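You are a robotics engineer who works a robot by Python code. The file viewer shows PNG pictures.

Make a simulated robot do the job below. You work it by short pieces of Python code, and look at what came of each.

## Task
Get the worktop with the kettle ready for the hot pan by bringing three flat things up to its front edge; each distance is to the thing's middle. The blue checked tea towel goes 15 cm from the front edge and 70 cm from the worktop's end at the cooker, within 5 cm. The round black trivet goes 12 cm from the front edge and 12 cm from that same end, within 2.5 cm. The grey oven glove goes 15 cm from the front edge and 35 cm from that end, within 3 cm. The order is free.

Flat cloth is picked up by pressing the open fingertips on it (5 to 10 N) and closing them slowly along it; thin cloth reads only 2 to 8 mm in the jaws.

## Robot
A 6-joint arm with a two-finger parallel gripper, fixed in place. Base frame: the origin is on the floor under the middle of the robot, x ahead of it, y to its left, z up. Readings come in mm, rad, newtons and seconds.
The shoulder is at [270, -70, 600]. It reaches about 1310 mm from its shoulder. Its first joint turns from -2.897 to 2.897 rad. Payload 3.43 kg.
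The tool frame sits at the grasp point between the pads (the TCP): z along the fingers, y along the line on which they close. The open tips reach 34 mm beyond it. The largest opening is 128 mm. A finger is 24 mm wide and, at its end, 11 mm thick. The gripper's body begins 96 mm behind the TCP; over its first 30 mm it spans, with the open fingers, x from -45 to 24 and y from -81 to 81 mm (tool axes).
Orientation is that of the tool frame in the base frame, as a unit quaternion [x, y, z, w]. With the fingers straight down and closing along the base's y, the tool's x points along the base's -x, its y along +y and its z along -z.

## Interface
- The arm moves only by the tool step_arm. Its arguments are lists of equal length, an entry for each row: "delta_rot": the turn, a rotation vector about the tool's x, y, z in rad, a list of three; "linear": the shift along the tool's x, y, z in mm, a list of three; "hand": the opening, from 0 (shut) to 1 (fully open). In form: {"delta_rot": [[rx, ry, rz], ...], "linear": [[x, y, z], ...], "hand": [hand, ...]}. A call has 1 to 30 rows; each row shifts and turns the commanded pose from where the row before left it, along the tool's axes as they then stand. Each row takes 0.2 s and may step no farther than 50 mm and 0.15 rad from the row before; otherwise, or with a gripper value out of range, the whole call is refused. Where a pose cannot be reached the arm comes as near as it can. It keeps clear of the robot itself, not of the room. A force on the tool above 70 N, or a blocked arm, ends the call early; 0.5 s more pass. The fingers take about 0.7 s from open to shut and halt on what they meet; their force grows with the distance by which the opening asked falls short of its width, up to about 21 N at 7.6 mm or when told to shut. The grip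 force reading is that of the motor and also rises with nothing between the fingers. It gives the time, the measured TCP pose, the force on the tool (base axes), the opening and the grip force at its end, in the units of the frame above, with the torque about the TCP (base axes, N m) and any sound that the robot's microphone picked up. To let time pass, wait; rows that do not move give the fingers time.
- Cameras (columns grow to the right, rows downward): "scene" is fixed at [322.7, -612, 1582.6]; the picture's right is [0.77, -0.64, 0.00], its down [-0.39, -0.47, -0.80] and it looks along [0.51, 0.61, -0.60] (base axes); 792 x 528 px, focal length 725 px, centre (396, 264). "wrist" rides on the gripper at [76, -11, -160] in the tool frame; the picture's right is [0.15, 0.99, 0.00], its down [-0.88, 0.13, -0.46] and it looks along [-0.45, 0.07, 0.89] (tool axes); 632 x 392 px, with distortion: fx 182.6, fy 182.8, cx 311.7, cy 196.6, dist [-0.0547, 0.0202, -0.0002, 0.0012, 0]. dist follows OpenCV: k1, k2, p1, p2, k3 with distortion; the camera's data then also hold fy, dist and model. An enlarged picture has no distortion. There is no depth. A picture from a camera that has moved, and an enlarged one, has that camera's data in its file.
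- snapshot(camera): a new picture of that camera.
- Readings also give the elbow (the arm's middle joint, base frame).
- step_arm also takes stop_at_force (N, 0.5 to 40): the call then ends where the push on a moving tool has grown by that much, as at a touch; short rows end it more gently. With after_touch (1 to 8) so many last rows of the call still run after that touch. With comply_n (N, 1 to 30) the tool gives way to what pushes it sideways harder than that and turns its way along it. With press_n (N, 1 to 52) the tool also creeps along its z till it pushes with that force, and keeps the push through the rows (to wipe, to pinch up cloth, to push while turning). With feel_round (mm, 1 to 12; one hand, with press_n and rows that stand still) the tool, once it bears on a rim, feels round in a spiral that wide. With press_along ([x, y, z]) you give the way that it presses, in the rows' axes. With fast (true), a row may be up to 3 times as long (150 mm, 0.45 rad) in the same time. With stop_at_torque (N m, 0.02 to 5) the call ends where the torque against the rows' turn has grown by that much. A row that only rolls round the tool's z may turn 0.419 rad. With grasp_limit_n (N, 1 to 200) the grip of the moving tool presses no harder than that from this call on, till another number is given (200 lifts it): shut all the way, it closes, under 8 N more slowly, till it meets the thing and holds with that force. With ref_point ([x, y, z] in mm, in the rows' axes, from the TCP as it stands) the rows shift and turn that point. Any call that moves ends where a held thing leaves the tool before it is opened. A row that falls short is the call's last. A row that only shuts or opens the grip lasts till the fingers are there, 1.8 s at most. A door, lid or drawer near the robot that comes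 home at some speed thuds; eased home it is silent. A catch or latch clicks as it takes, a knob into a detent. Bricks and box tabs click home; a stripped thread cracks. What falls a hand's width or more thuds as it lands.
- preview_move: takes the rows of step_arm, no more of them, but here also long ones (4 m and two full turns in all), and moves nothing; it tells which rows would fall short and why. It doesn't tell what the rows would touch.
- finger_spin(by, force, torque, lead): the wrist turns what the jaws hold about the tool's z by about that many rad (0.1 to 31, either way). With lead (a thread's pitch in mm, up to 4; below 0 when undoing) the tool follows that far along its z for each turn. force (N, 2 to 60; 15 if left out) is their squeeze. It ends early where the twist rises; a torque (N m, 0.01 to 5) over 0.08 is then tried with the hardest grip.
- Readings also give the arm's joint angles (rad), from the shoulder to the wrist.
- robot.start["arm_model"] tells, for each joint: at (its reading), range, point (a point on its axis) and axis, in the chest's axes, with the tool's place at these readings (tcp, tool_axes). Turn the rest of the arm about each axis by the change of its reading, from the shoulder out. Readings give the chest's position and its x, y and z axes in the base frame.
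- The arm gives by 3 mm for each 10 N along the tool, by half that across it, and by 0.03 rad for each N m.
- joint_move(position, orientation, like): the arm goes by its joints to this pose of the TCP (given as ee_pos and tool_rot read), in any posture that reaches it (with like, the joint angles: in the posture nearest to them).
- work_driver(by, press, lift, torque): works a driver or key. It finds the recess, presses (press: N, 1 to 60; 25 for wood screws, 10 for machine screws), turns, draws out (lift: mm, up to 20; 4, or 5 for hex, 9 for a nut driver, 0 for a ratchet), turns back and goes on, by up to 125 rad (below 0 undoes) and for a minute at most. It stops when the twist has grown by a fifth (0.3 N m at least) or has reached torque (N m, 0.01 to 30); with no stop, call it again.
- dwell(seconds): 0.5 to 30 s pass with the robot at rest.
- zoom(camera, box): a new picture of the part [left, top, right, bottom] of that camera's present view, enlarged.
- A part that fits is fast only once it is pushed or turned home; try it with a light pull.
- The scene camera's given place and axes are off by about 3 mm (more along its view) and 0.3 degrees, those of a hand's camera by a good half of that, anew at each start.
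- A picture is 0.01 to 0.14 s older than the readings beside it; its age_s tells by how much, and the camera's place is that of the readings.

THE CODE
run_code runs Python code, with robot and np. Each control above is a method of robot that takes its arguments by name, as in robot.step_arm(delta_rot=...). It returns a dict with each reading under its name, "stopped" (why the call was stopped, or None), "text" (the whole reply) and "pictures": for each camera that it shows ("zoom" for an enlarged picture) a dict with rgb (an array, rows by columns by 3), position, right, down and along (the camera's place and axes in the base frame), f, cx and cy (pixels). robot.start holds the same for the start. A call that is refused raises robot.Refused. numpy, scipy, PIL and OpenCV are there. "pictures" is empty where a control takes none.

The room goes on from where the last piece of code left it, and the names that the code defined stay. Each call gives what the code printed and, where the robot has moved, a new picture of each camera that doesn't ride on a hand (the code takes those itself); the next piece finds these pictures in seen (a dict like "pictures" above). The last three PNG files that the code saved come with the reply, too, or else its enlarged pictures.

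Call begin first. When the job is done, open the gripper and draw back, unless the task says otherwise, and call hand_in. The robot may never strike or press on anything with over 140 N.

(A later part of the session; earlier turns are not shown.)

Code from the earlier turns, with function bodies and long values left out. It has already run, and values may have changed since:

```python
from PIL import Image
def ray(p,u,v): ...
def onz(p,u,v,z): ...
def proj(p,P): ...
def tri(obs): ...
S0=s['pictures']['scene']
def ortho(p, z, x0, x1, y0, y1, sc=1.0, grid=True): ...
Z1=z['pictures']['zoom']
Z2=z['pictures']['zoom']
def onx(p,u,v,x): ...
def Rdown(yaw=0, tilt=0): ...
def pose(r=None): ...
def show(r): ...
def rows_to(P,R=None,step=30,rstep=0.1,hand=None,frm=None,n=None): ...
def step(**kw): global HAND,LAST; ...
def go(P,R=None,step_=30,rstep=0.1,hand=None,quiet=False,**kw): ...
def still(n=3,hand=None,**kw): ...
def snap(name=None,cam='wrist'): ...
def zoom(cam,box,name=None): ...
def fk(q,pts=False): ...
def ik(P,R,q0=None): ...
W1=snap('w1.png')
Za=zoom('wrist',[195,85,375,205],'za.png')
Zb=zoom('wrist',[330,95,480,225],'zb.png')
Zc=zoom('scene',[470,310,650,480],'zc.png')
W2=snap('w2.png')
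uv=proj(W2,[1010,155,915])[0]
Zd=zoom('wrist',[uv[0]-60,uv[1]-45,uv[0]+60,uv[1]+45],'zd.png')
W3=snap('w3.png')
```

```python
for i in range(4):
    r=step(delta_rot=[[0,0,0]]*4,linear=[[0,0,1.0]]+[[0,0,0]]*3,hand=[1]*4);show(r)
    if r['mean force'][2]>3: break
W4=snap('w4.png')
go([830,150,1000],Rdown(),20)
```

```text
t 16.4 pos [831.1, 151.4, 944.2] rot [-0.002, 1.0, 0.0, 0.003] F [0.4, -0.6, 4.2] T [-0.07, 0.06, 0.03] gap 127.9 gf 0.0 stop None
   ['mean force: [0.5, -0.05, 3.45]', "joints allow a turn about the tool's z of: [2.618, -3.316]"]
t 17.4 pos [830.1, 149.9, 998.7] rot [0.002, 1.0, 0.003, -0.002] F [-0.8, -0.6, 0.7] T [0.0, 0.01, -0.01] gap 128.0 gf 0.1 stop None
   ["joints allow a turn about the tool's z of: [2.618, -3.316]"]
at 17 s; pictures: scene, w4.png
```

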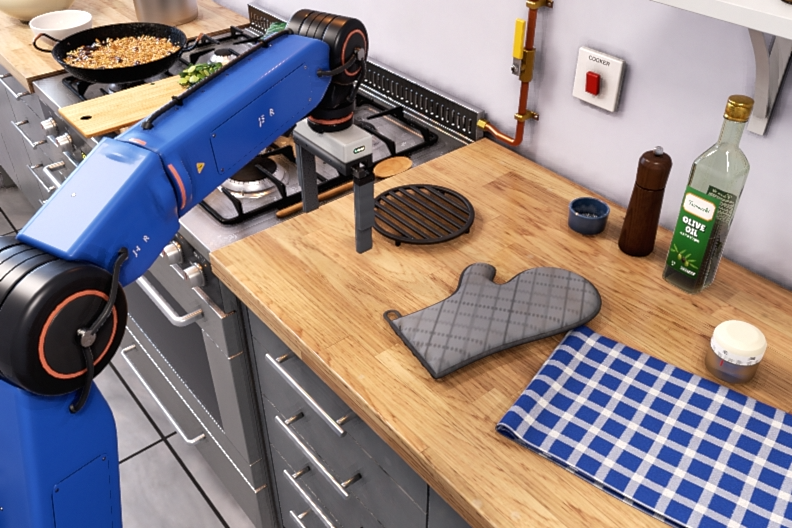

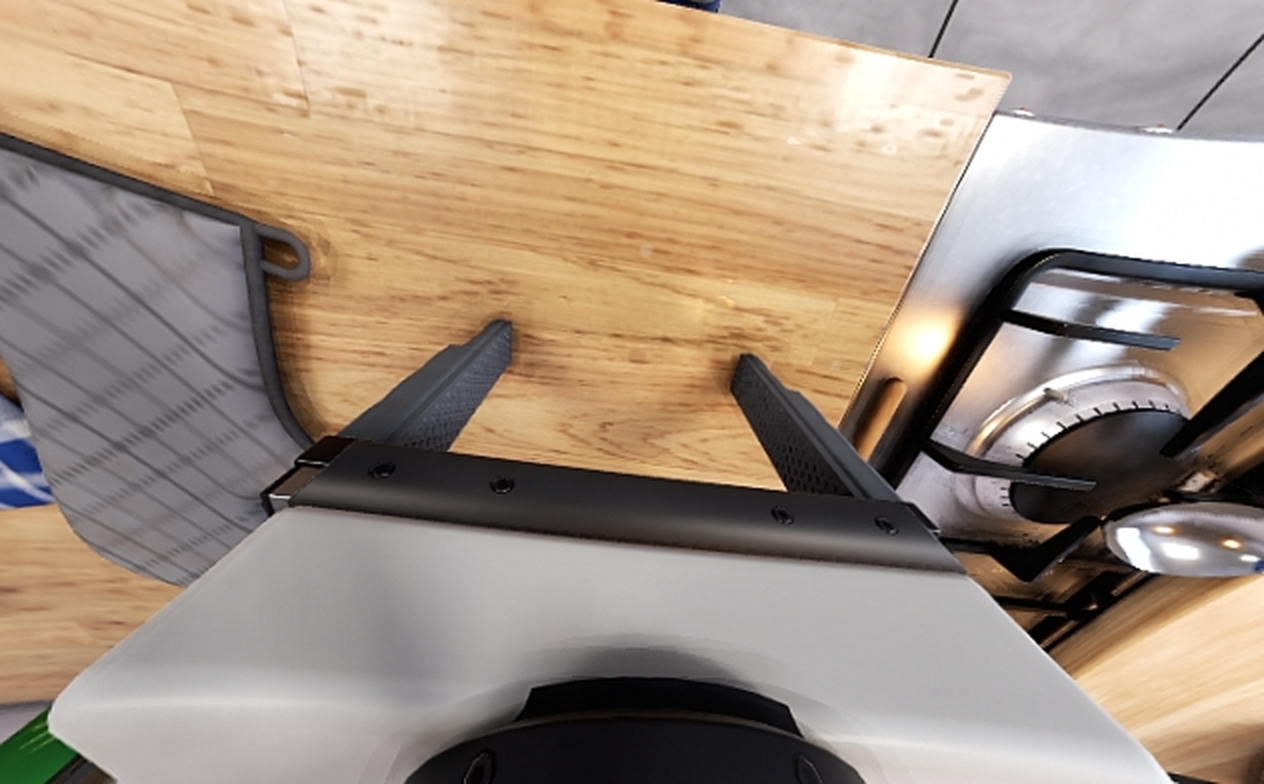

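```python
ZT=910.3
print('corner W4',onz(W4,1012/2-.25,74/2-.25,ZT),'W3',onz(W3,855/2-.25,126/2-.25,ZT),'S0',onz(S0,210.3,253.5,ZT),'Z2',onz(Z2,305,226,ZT))
print('front W3',[onz(W3,u/2,v/2,ZT) for u,v in [(392,42),(646,85)]],'W1',[onz(W1,u/2,v/2,ZT) for u,v in [(580,53),(815,98)]])
a=ortho(W3,ZT,620,1150,-250,350,1.2);b=ortho(S0,ZT,620,1150,-250,350,1.2)
Image.fromarray(np.hstack([a,b])).save('o3.png')
# trivet ring at several heights
ims=[]
for zz in (925,935):
    ims.append(np.hstack([ortho(p_,zz,880,1130,20,280,2) for p_ in (Z1,Zd,Zb)]))
Image.fromarray(np.vstack(ims)).save('o4.png')
```

```text
corner W4 [678.295 291.428 910.3  ] W3 [677.865 294.547 910.3  ] S0 [681.271 276.773 910.3  ] Z2 [675.674 293.954 910.3  ]
front W3 [array([677.986, -24.298, 910.3  ]), array([677.355, 144.604, 910.3  ])] W1 [array([ 677.761, -390.918,  910.3  ]), array([ 676.356, -192.481,  910.3  ])]
at 17 s; pictures: o3.png, o4.png
```

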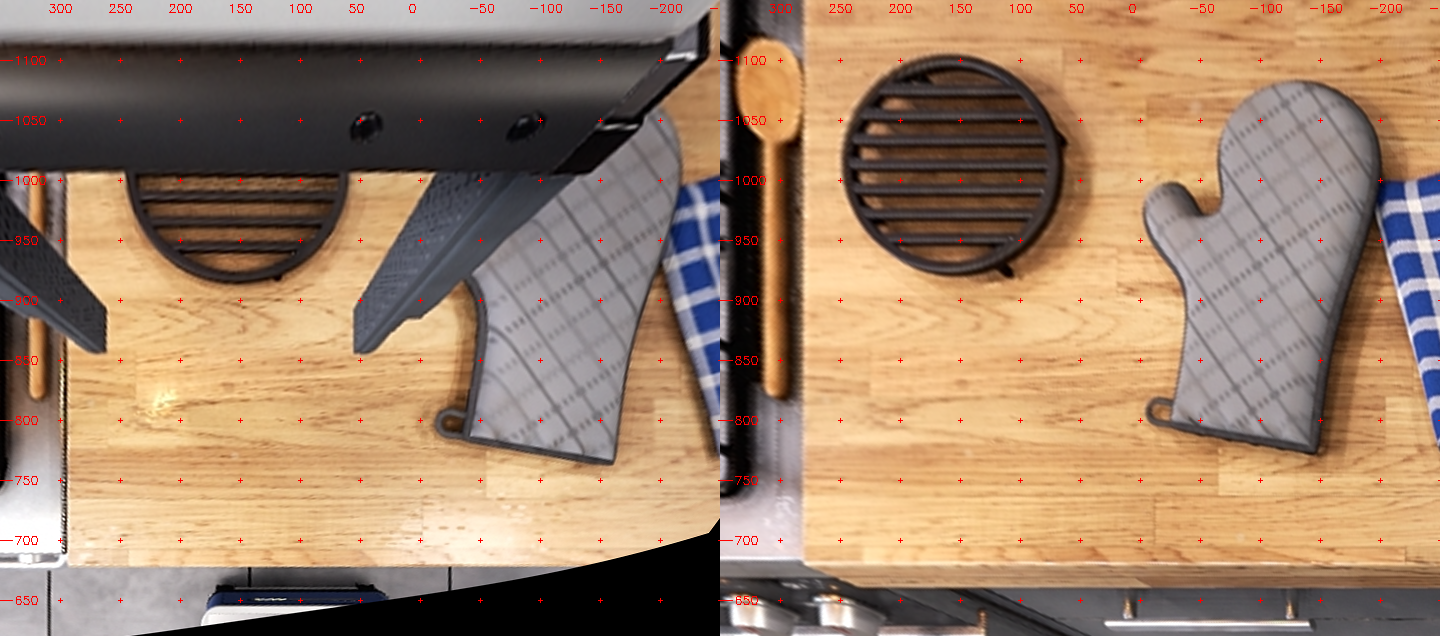

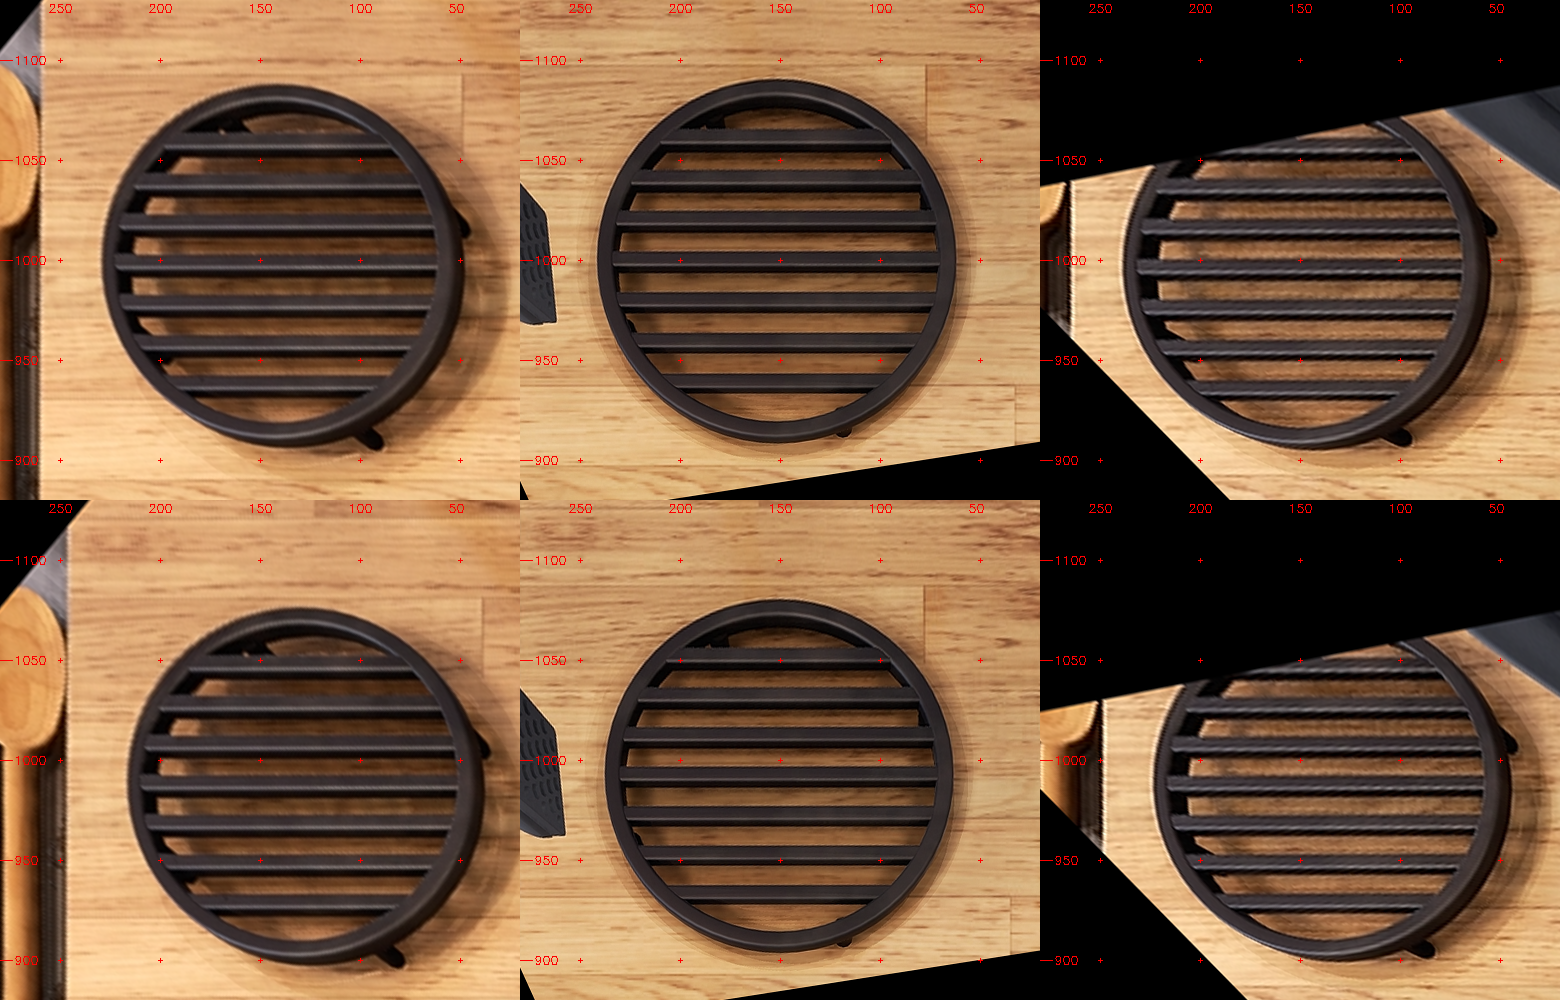

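```python
go([820,100,1100],Rdown(0,-15),30)
print(robot.preview_move(**rows_to([850,50,1230],Rdown(0,-75),30,0.1))['text'])
q=ik([850,50,1230],Rdown(0,-75));print(q,fk(q,True)[2])
```

```text
t 18.8 pos [820.8, 99.3, 1100.7] rot [0.0, 0.992, -0.001, 0.129] F [0.1, 0.1, -0.1] T [0.0, -0.01, 0.02] gap 128.0 gf 0.0 stop None
   ["joints allow a turn about the tool's z of: [2.618, -3.316]"]
every row is in reach
[-0.338 -0.275  0.     1.664 -0.652  0.556  0.667] [array([268.804, -69.151, 434.68 ]), array([268.828, -69.107, 599.68 ]), array([224.761, -84.61 , 764.906]), array([ 162.804, -106.377, 1162.668]), array([ 299.859,  -58.207, 1235.029]), array([ 607.55 ,   50.022, 1294.957]), array([ 675.16 ,   49.946, 1276.819])]
at 19 s; pictures: scene
```

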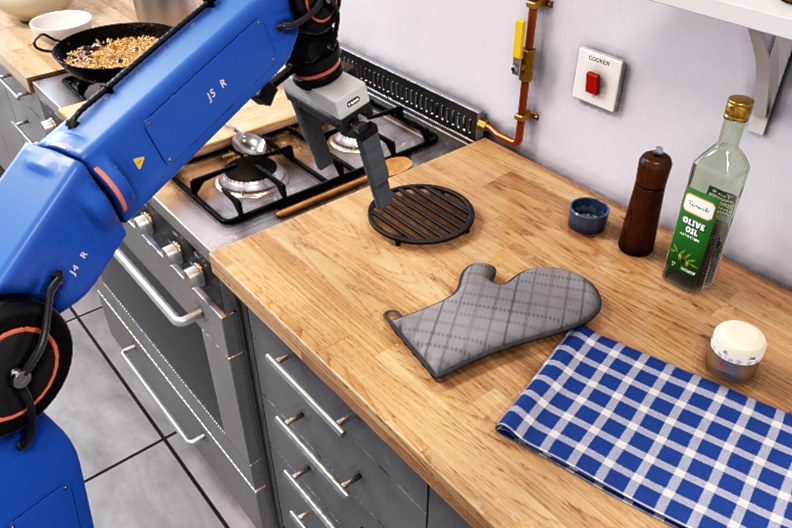

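```python
go([850,50,1230],Rdown(0,-75),30,0.1)
still(2)
W5=snap()
Image.fromarray(W5['rgb'][::-1,::-1]).resize((1264,784),Image.LANCZOS).save('w5.png')
```

```text
t 21.4 pos [849.6, 49.1, 1230.6] rot [0.002, 0.794, 0.001, 0.608] F [-0.8, -0.4, 0.2] T [-0.01, 0.03, -0.02] gap 128.0 gf 0.1 stop None
   ["joints allow a turn about the tool's z of: [2.269, -3.665]"]
t 21.8 pos [849.4, 49.1, 1230.5] rot [0.002, 0.794, 0.001, 0.608] F [1.2, 0.8, 0.1] T [0.01, 0.03, -0.04] gap 128.0 gf 0.0 stop None
   ['mean force: [0.03, -0.39, 0.23]', "joints allow a turn about the tool's z of: [2.269, -3.665]"]
at 22 s; pictures: scene, w5.png
```

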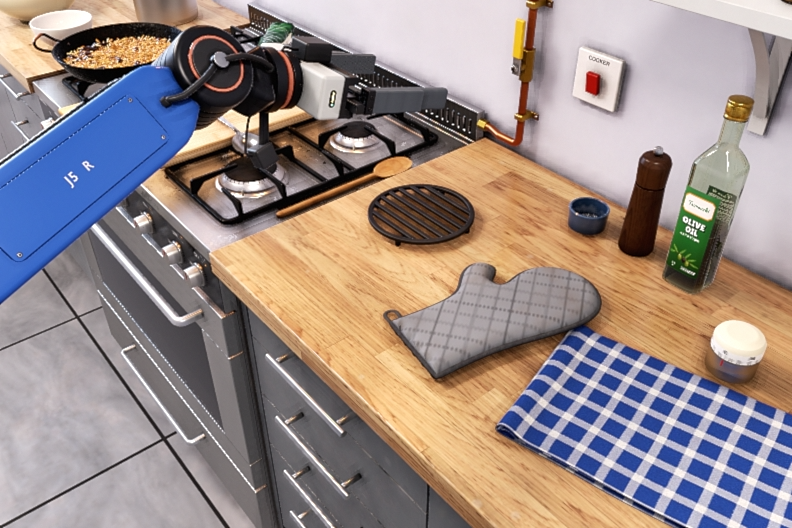

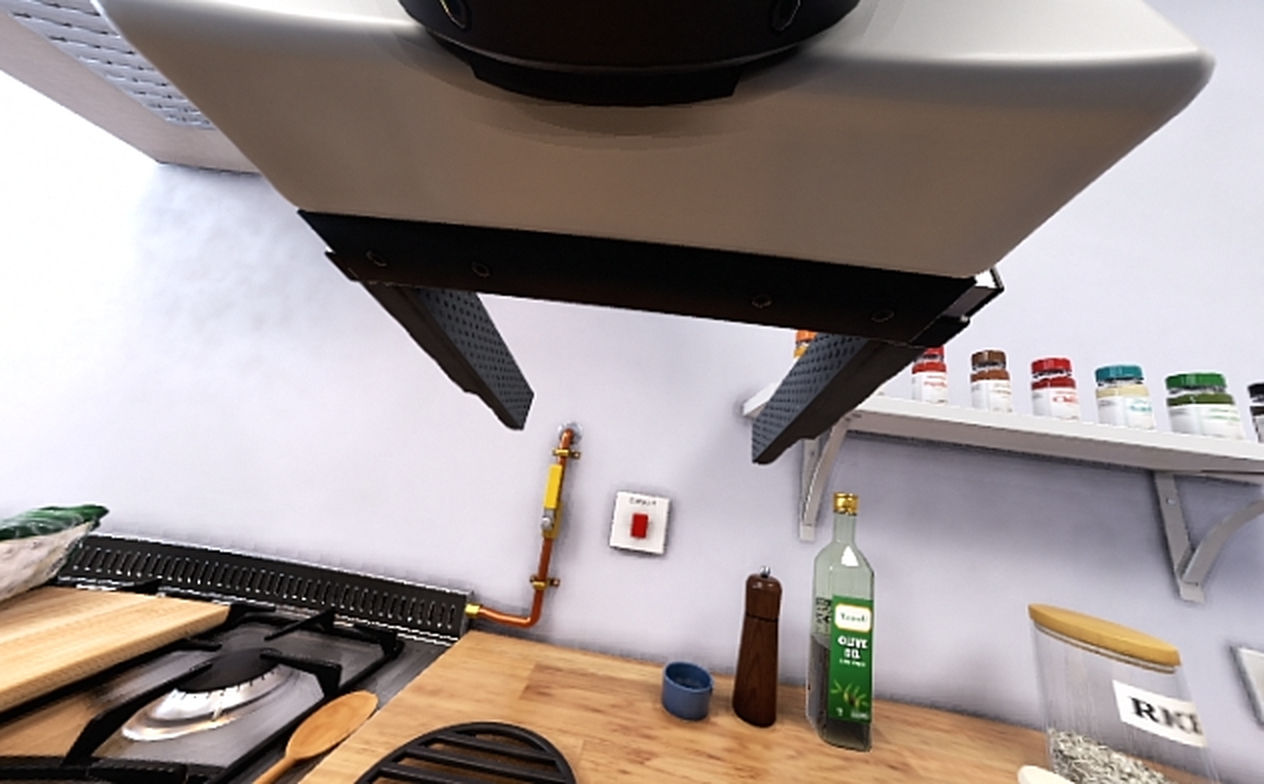

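```python
go([860,120,1080],Rdown(0,-15),30,0.1)
Tc=np.array([1000,151.]);Tg=np.array([798,172.])
d=(Tg-Tc)/np.linalg.norm(Tg-Tc);yaw=np.degrees(np.arctan2(-d[1],-d[0]));print(d,yaw)
st=Tc-d*112
for zz in (948,980,1000): print(ik([*st,zz],Rdown(yaw)))
go([980,150,1010],Rdown(yaw),30,hand=80/128)
print(robot.preview_move(**rows_to([*st,985],Rdown(yaw),30))['text'])
```

```text
t 24.6 pos [859.8, 121.5, 1078.6] rot [-0.001, 0.991, -0.002, 0.135] F [0.6, -0.4, -0.1] T [-0.04, 0.0, -0.02] gap 128.0 gf 0.2 stop None
   ["joints allow a turn about the tool's z of: [2.618, -3.316]"]
[-0.995  0.103] -5.935171230951807
[-0.243  0.769  0.     0.43   0.     1.943  0.346]
[-0.243  0.862  0.     0.17   0.     2.095  0.346]
[-0.243  0.844  0.     0.17   0.     2.094  0.346]
t 26.1 pos [982.4, 148.6, 1007.1] rot [0.049, 0.999, -0.002, -0.002] F [-0.4, -0.3, -0.7] T [0.0, 0.01, 0.0] gap 79.8 gf 0.0 stop None
   ["joints allow a turn about the tool's z of: [2.618, -3.316]"]
would fall short: row 5 (row 5: joint 5 at its end (1 is at the shoulder); short by 25.0 mm and 0.0 rad; no clear posture reaches the last pose from here; it does with the tool turned by [0.332, -0.401, 0.0] rad about the base axes)
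at 26 s; pictures: scene
```

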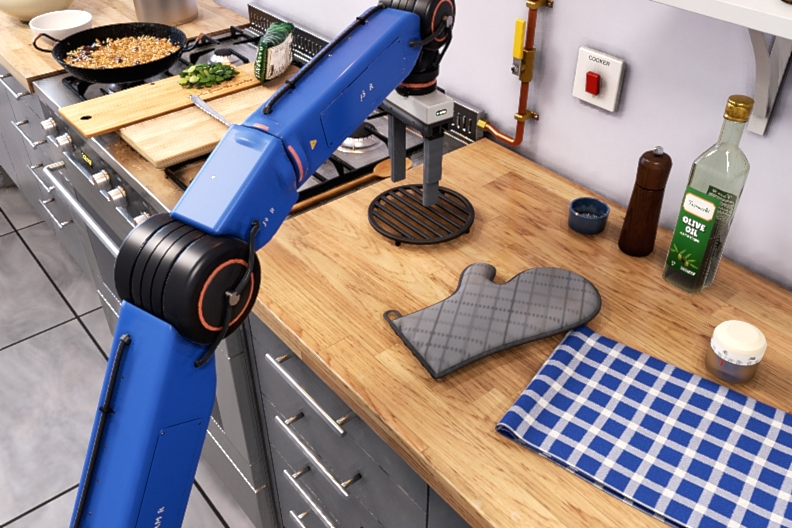

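```python
def clear(P,R):
    q=ik(P,R);J=fk(q,True)[2];a,b=J[1],J[3]
    ts=np.linspace(0,1,30)[:,None];L=a+(b-a)*ts
    dd=np.hypot(np.maximum(678-L[:,0],0),np.maximum(L[:,2]-910,0)).min()
    return np.round(q,2),np.round(b),round(dd)
Rp=Rdown(yaw,-22)
st=Tc-d*104
for zz in (950,1000): print(clear([*st,zz],Rp))
print('now',clear(*pose()))
go([1000,151,1020],Rp,20,0.06)
still(2)
W6=snap('w6.png')
uv=proj(W6,[1000,151,928])[0]
Ze=zoom('wrist',[uv[0]-90,uv[1]-70,uv[0]+90,uv[1]+70],'ze.png')
Image.fromarray(np.hstack([ortho(p_,928,880,1130,20,280,2) for p_ in (Zd,Ze)])).save('o5.png')
```

```text
(array([-0.29,  0.45,  0.  ,  1.03, -0.15,  1.31,  0.4 ]), array([ 548.,   13., 1094.]), 204)
(array([-0.29,  0.48,  0.  ,  0.87, -0.14,  1.43,  0.39]), array([ 562.,   18., 1086.]), 190)
now (array([-0.3 ,  0.44,  0.  ,  0.89, -0.  ,  1.82,  0.39]), array([ 541.,   14., 1098.]), 211)
t 27.9 pos [998.0, 151.7, 1022.2] rot [0.05, 0.981, -0.008, 0.188] F [0.2, 1.5, 0.0] T [0.0, 0.0, -0.01] gap 79.8 gf 0.0 stop None
   ["joints allow a turn about the tool's z of: [2.443, -3.316]"]
t 28.3 pos [997.8, 151.6, 1022.3] rot [0.05, 0.981, -0.008, 0.188] F [0.0, 0.0, -0.6] T [0.02, 0.0, -0.02] gap 79.8 gf 0.0 stop None
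   ['mean force: [0.19, 0.21, 0.42]', "joints allow a turn about the tool's z of: [2.443, -3.316]"]
at 28 s; pictures: scene, w6.png, ze.png, o5.png
```

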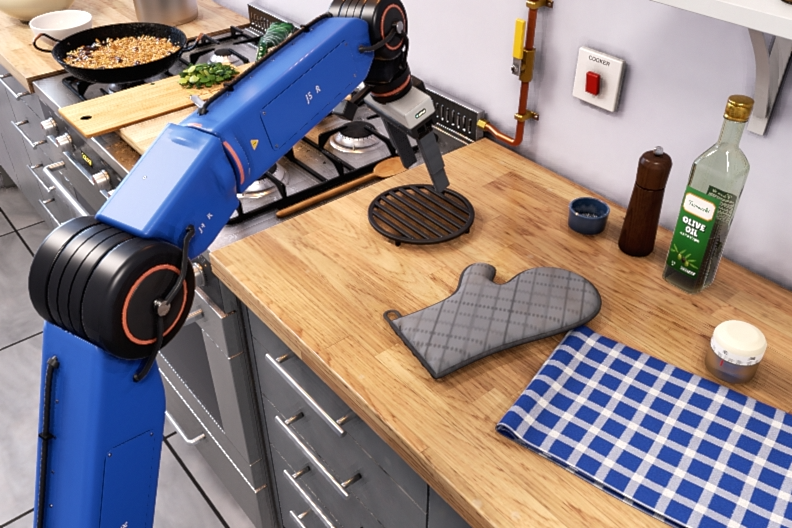

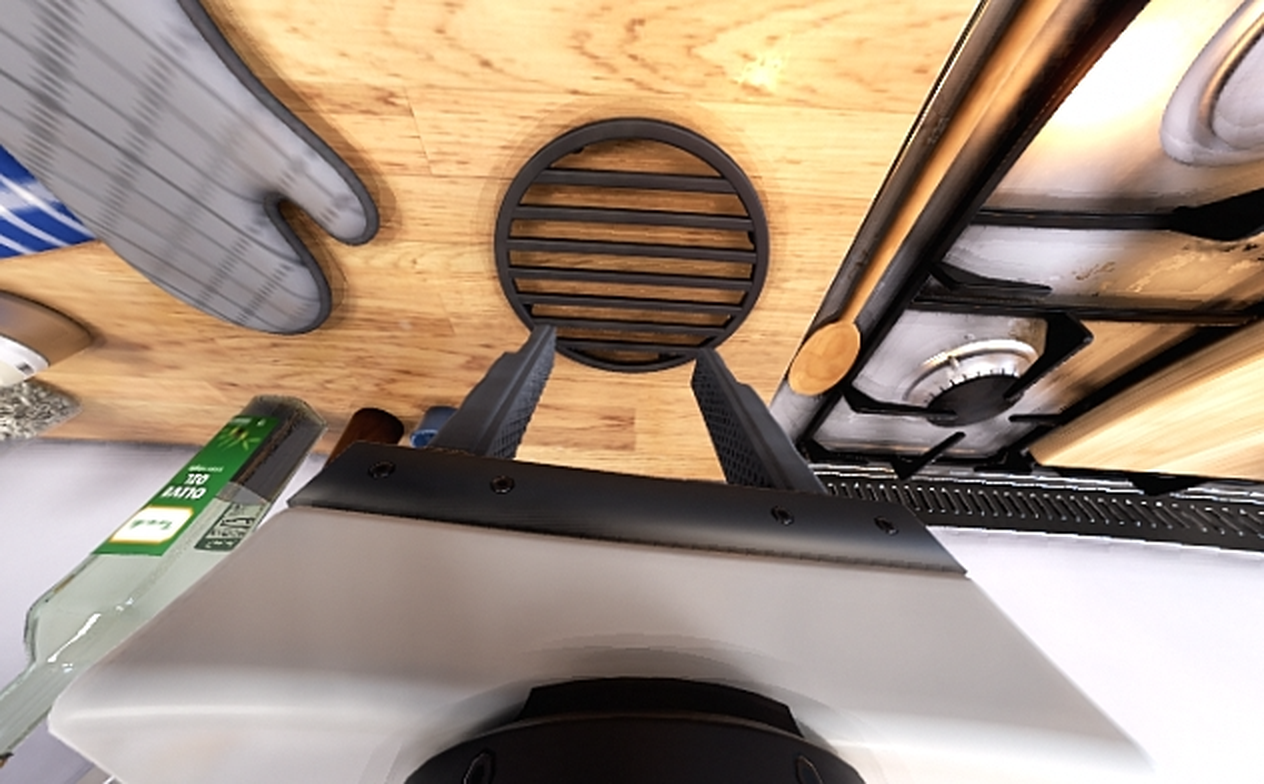

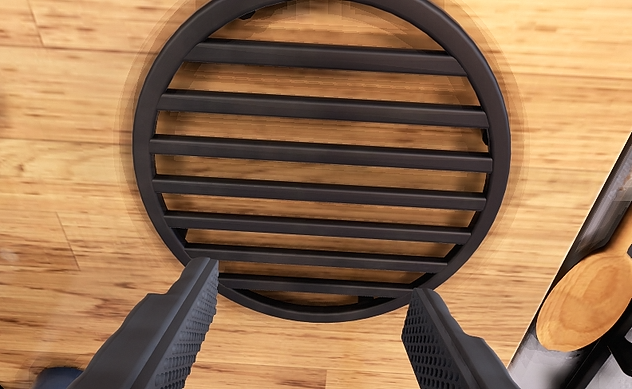

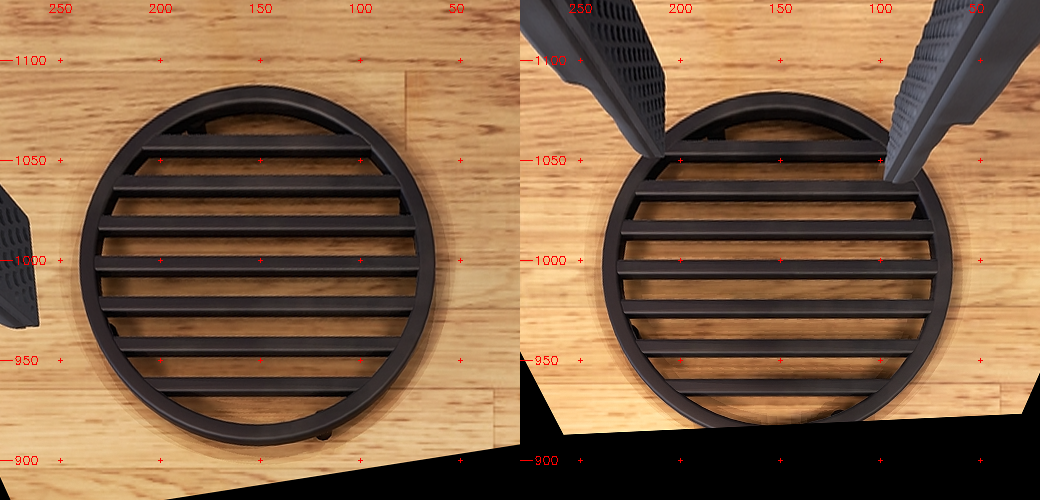

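```python
Tc=np.array([997,151.]);d=(Tg-Tc)/np.linalg.norm(Tg-Tc);st=Tc-d*101
go([*st,1000],Rp,20)
go([*st,965],Rp,12)
go([*st,950.5],Rp,4,stop_at_force=5)
still(3)
W7=snap('w7.png')
Zf=zoom('scene',[380,130,530,260],'zf.png')
```

```text
t 29.9 pos [1098.0, 140.7, 1000.5] rot [0.055, 0.98, -0.008, 0.191] F [-0.4, 0.3, 0.6] T [0.02, 0.03, -0.03] gap 79.8 gf 0.2 stop None
   ["joints allow a turn about the tool's z of: [2.618, -3.316]"]
t 31.1 pos [1096.4, 137.7, 966.8] rot [0.05, 0.98, -0.014, 0.193] F [-0.6, 0.1, -0.5] T [-0.01, 0.0, -0.01] gap 79.8 gf 0.0 stop None
   ["joints allow a turn about the tool's z of: [2.618, -3.316]"]
t 32.6 pos [1096.9, 142.6, 948.6] rot [0.052, 0.98, -0.007, 0.191] F [0.0, 0.4, 0.4] T [-0.02, 0.0, 0.0] gap 79.8 gf 0.0 stop None
   ["joints allow a turn about the tool's z of: [2.443, -3.316]"]
t 33.3 pos [1097.0, 142.6, 948.7] rot [0.052, 0.98, -0.007, 0.191] F [-0.5, -0.8, -0.5] T [-0.02, 0.0, -0.01] gap 79.8 gf 0.0 stop None
   ['mean force: [-0.22, 0.14, -0.01]', "joints allow a turn about the tool's z of: [2.443, -3.316]"]
at 33 s; pictures: scene, w7.png, zf.png
```

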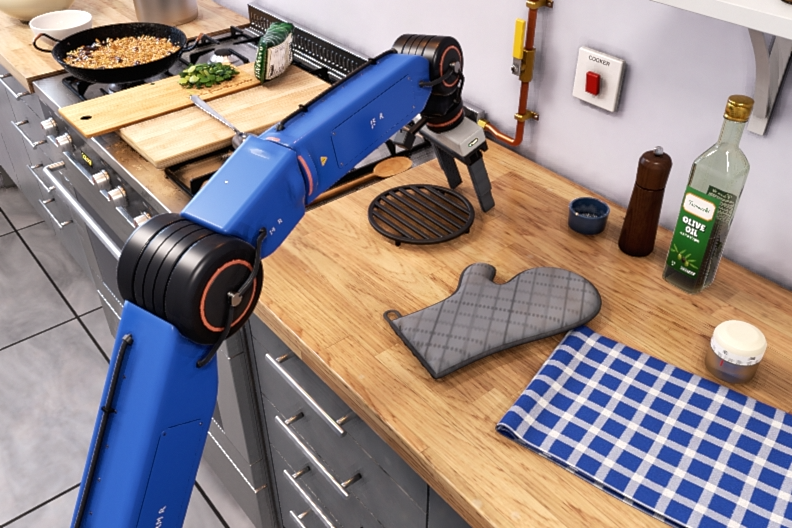

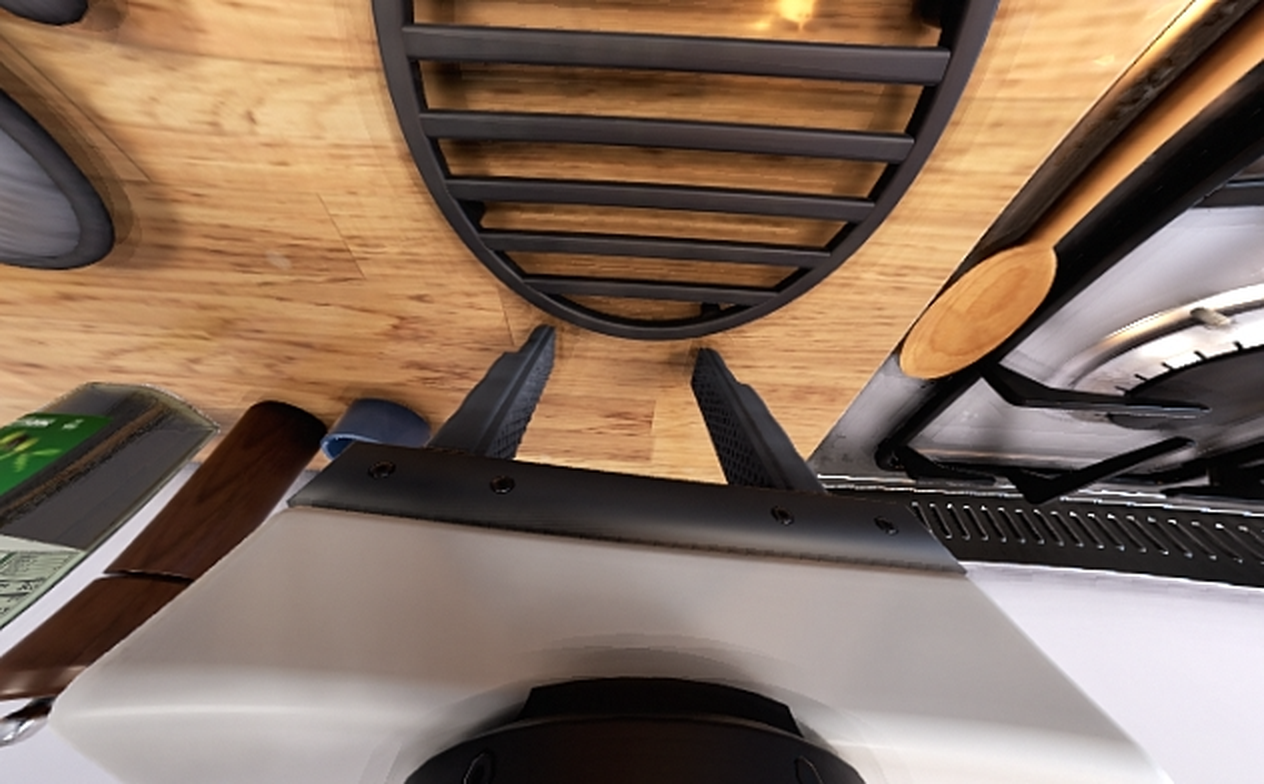

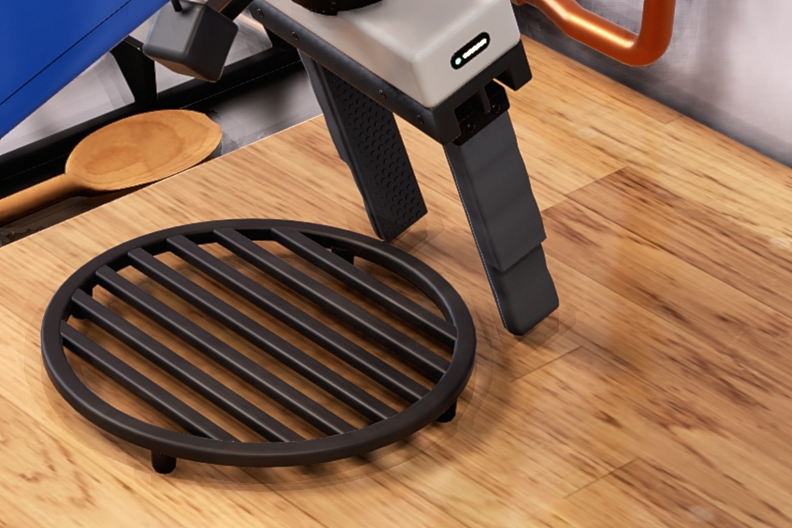

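```python
go([*(st+d*90),951],Rp,5,stop_at_force=20)
still(3)
W8=snap('w8.png')
```

```text
t 37.4 pos [1007.7, 148.1, 952.0] rot [0.05, 0.98, -0.011, 0.19] F [1.7, -0.1, 0.6] T [-0.08, -0.11, 0.05] gap 79.8 gf 0.3 stop None
   ["joints allow a turn about the tool's z of: [2.443, -3.491]"]
t 38.0 pos [1007.7, 148.0, 951.9] rot [0.05, 0.98, -0.011, 0.19] F [2.1, -0.2, 2.0] T [0.0, -0.04, -0.01] gap 79.8 gf 0.7 stop None
   ['mean force: [1.59, 0.36, 1.58]', "joints allow a turn about the tool's z of: [2.443, -3.491]"]
at 38 s; pictures: scene, w8.png
```

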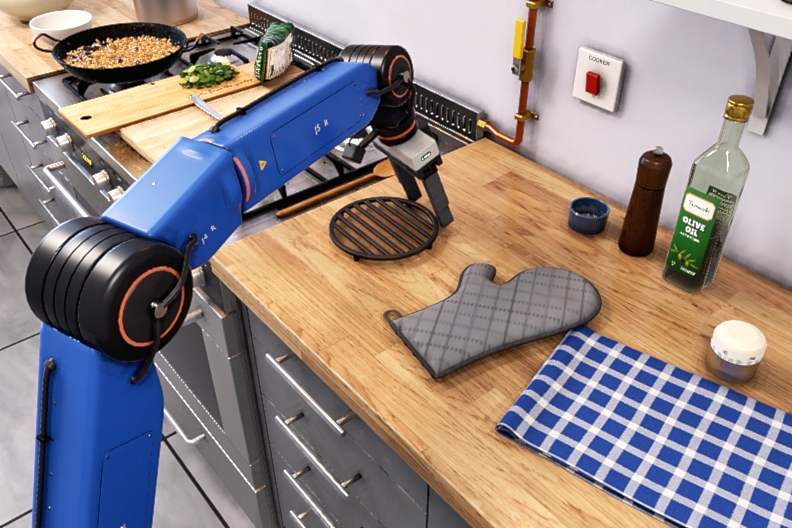

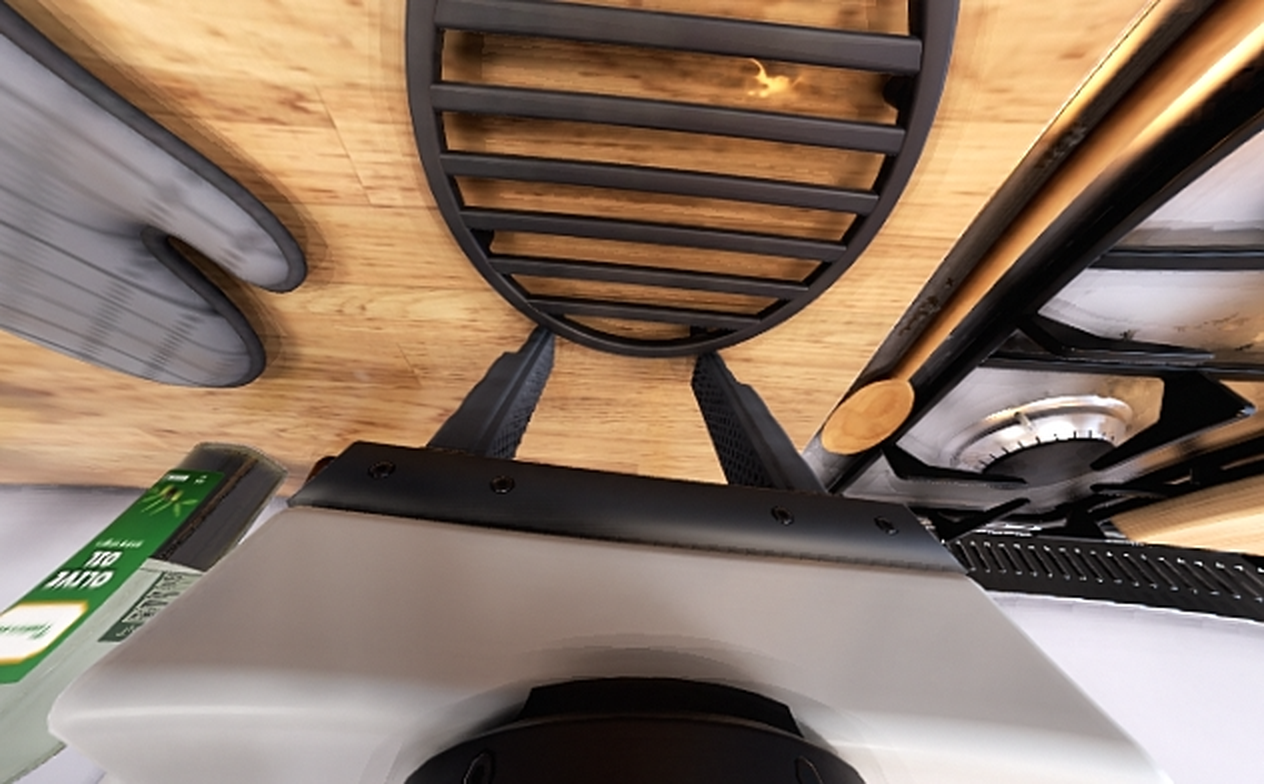

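```python
en=Tg-d*83
go([*en,951],Rp,5,stop_at_force=20)
still(3)
p0,_=pose()
go([*(p0[:2]-d*15),953],Rp,8)
go([*(p0[:2]-d*15),1000],Rp,16)
go([850,172,1070],Rdown(0,0),25)
still(2)
W9=snap('w9.png')
uv=proj(W9,[790,185,920])[0]
Zg=zoom('wrist',[uv[0]-120,uv[1]-85,uv[0]+120,uv[1]+85],'zg.png')
Image.fromarray(np.hstack([ortho(Zg,zz,640,940,40,340,2) for zz in (ZT,929)])).save('o6.png')
```

```text
t 43.6 pos [880.2, 164.9, 950.4] rot [0.05, 0.98, -0.012, 0.19] F [1.5, -0.7, 1.5] T [-0.06, -0.02, 0.01] gap 79.8 gf 0.2 stop None
   ["joints allow a turn about the tool's z of: [2.269, -3.491]"]
t 44.3 pos [880.3, 164.9, 950.2] rot [0.05, 0.981, -0.011, 0.189] F [1.1, 0.0, 1.6] T [0.01, -0.03, 0.02] gap 79.8 gf 0.9 stop None
   ['mean force: [1.32, -0.46, 1.25]', "joints allow a turn about the tool's z of: [2.269, -3.491]"]
t 45.1 pos [895.2, 163.2, 952.7] rot [0.05, 0.981, -0.01, 0.188] F [0.9, 0.3, -0.8] T [0.01, 0.02, 0.03] gap 79.7 gf 0.0 stop None
   ["joints allow a turn about the tool's z of: [2.443, -3.491]"]
t 46.1 pos [895.4, 162.7, 998.8] rot [0.051, 0.98, -0.01, 0.194] F [-0.1, 0.5, 0.4] T [-0.02, -0.01, -0.01] gap 79.7 gf 0.1 stop None
   ["joints allow a turn about the tool's z of: [2.443, -3.491]"]
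t 47.5 pos [849.4, 172.1, 1070.9] rot [-0.001, 1.0, 0.0, 0.0] F [-0.6, -0.2, -0.7] T [-0.01, -0.02, 0.0] gap 79.7 gf 0.0 stop None
   ["joints allow a turn about the tool's z of: [2.618, -3.316]"]
t 48.0 pos [849.6, 172.1, 1070.6] rot [-0.001, 1.0, 0.0, -0.001] F [-0.5, 0.5, 0.2] T [0.0, 0.01, -0.01] gap 79.7 gf 0.0 stop None
   ['mean force: [0.13, -0.04, -0.14]', "joints allow a turn about the tool's z of: [2.618, -3.316]"]
at 48 s; pictures: scene, w9.png, zg.png, o6.png
```

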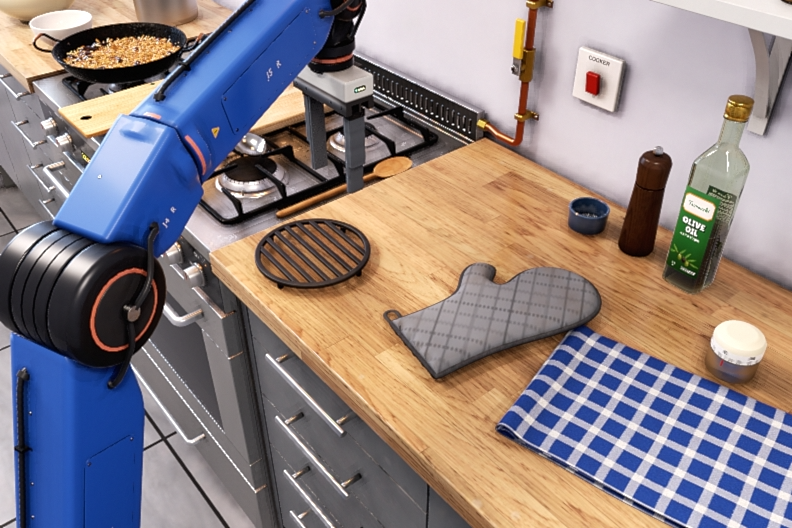

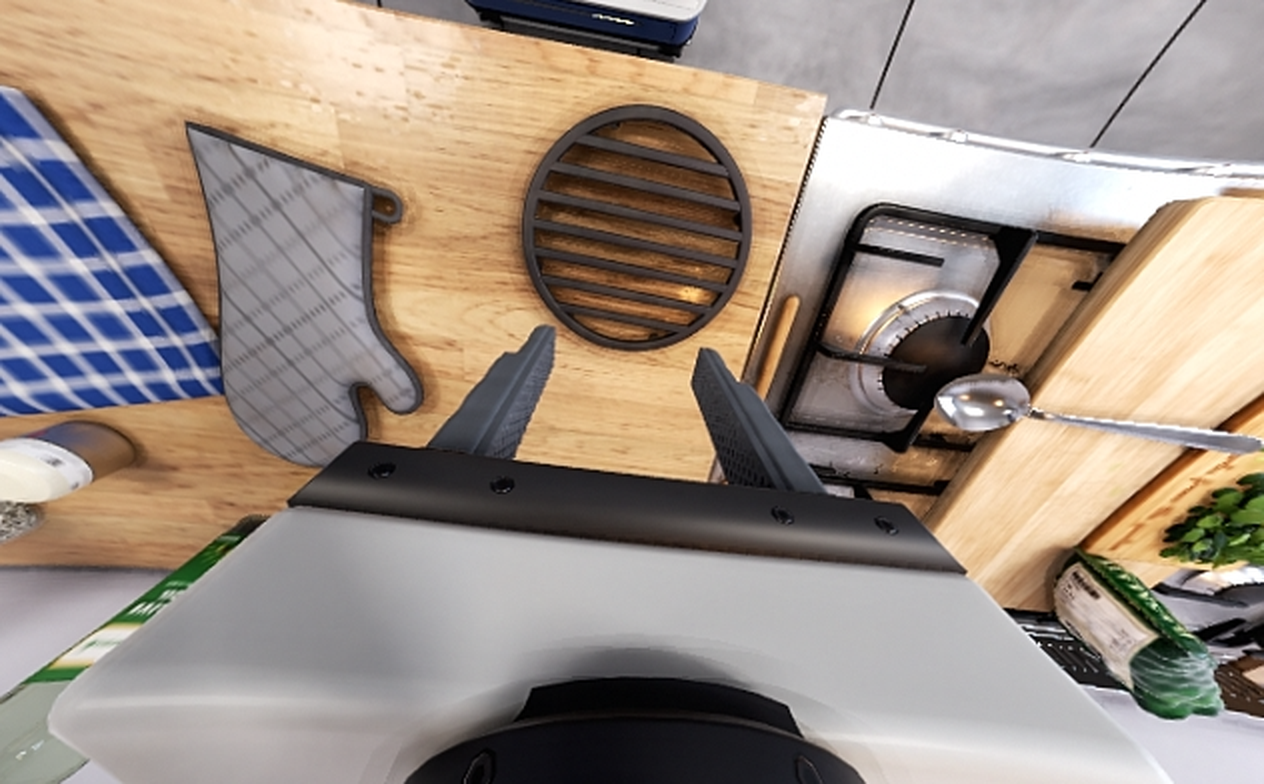

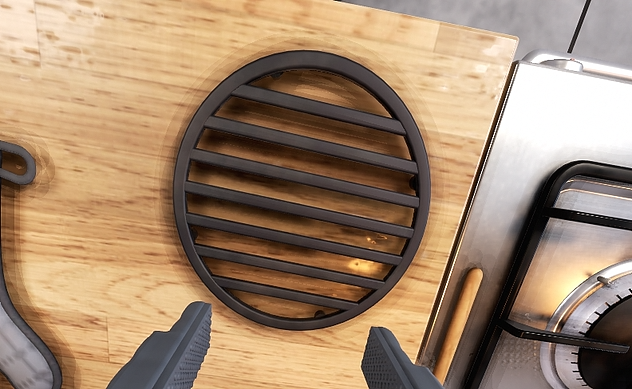

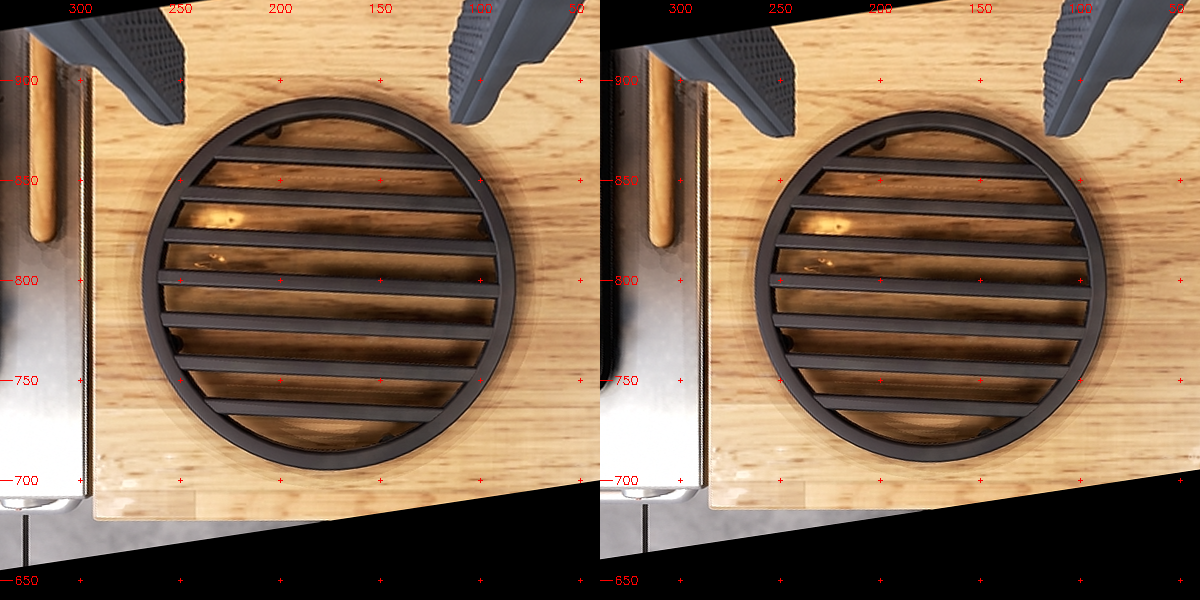

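```python
go([915,-110,1095],Rdown(0,-4),30,hand=1.0)
still(2)
W10=snap('w10.png')
uv=proj(W10,[900,-110,920])[0]
Zh=zoom('wrist',[uv[0]-130,uv[1]-120,uv[0]+130,uv[1]+70],'zh.png')
Image.fromarray(np.hstack([ortho(p_,922,730,1110,-260,30,2) for p_ in (Zh,Zb)])).save('o7.png')
```

```text
t 51.2 pos [914.7, -109.5, 1096.3] rot [-0.001, 0.999, -0.002, 0.035] F [0.7, 0.3, 0.9] T [0.0, 0.04, 0.0] gap 127.8 gf 0.2 stop None
   ["joints allow a turn about the tool's z of: [2.967, -2.793]"]
t 52.4 pos [913.3, -111.3, 1096.6] rot [-0.001, 0.999, -0.002, 0.035] F [0.4, 0.4, 0.4] T [0.05, 0.01, 0.03] gap 127.8 gf 0.1 stop None
   ['mean force: [0.06, 0.0, -0.21]', "joints allow a turn about the tool's z of: [2.967, -2.793]"]
at 52 s; pictures: scene, w10.png, zh.png, o7.png
```

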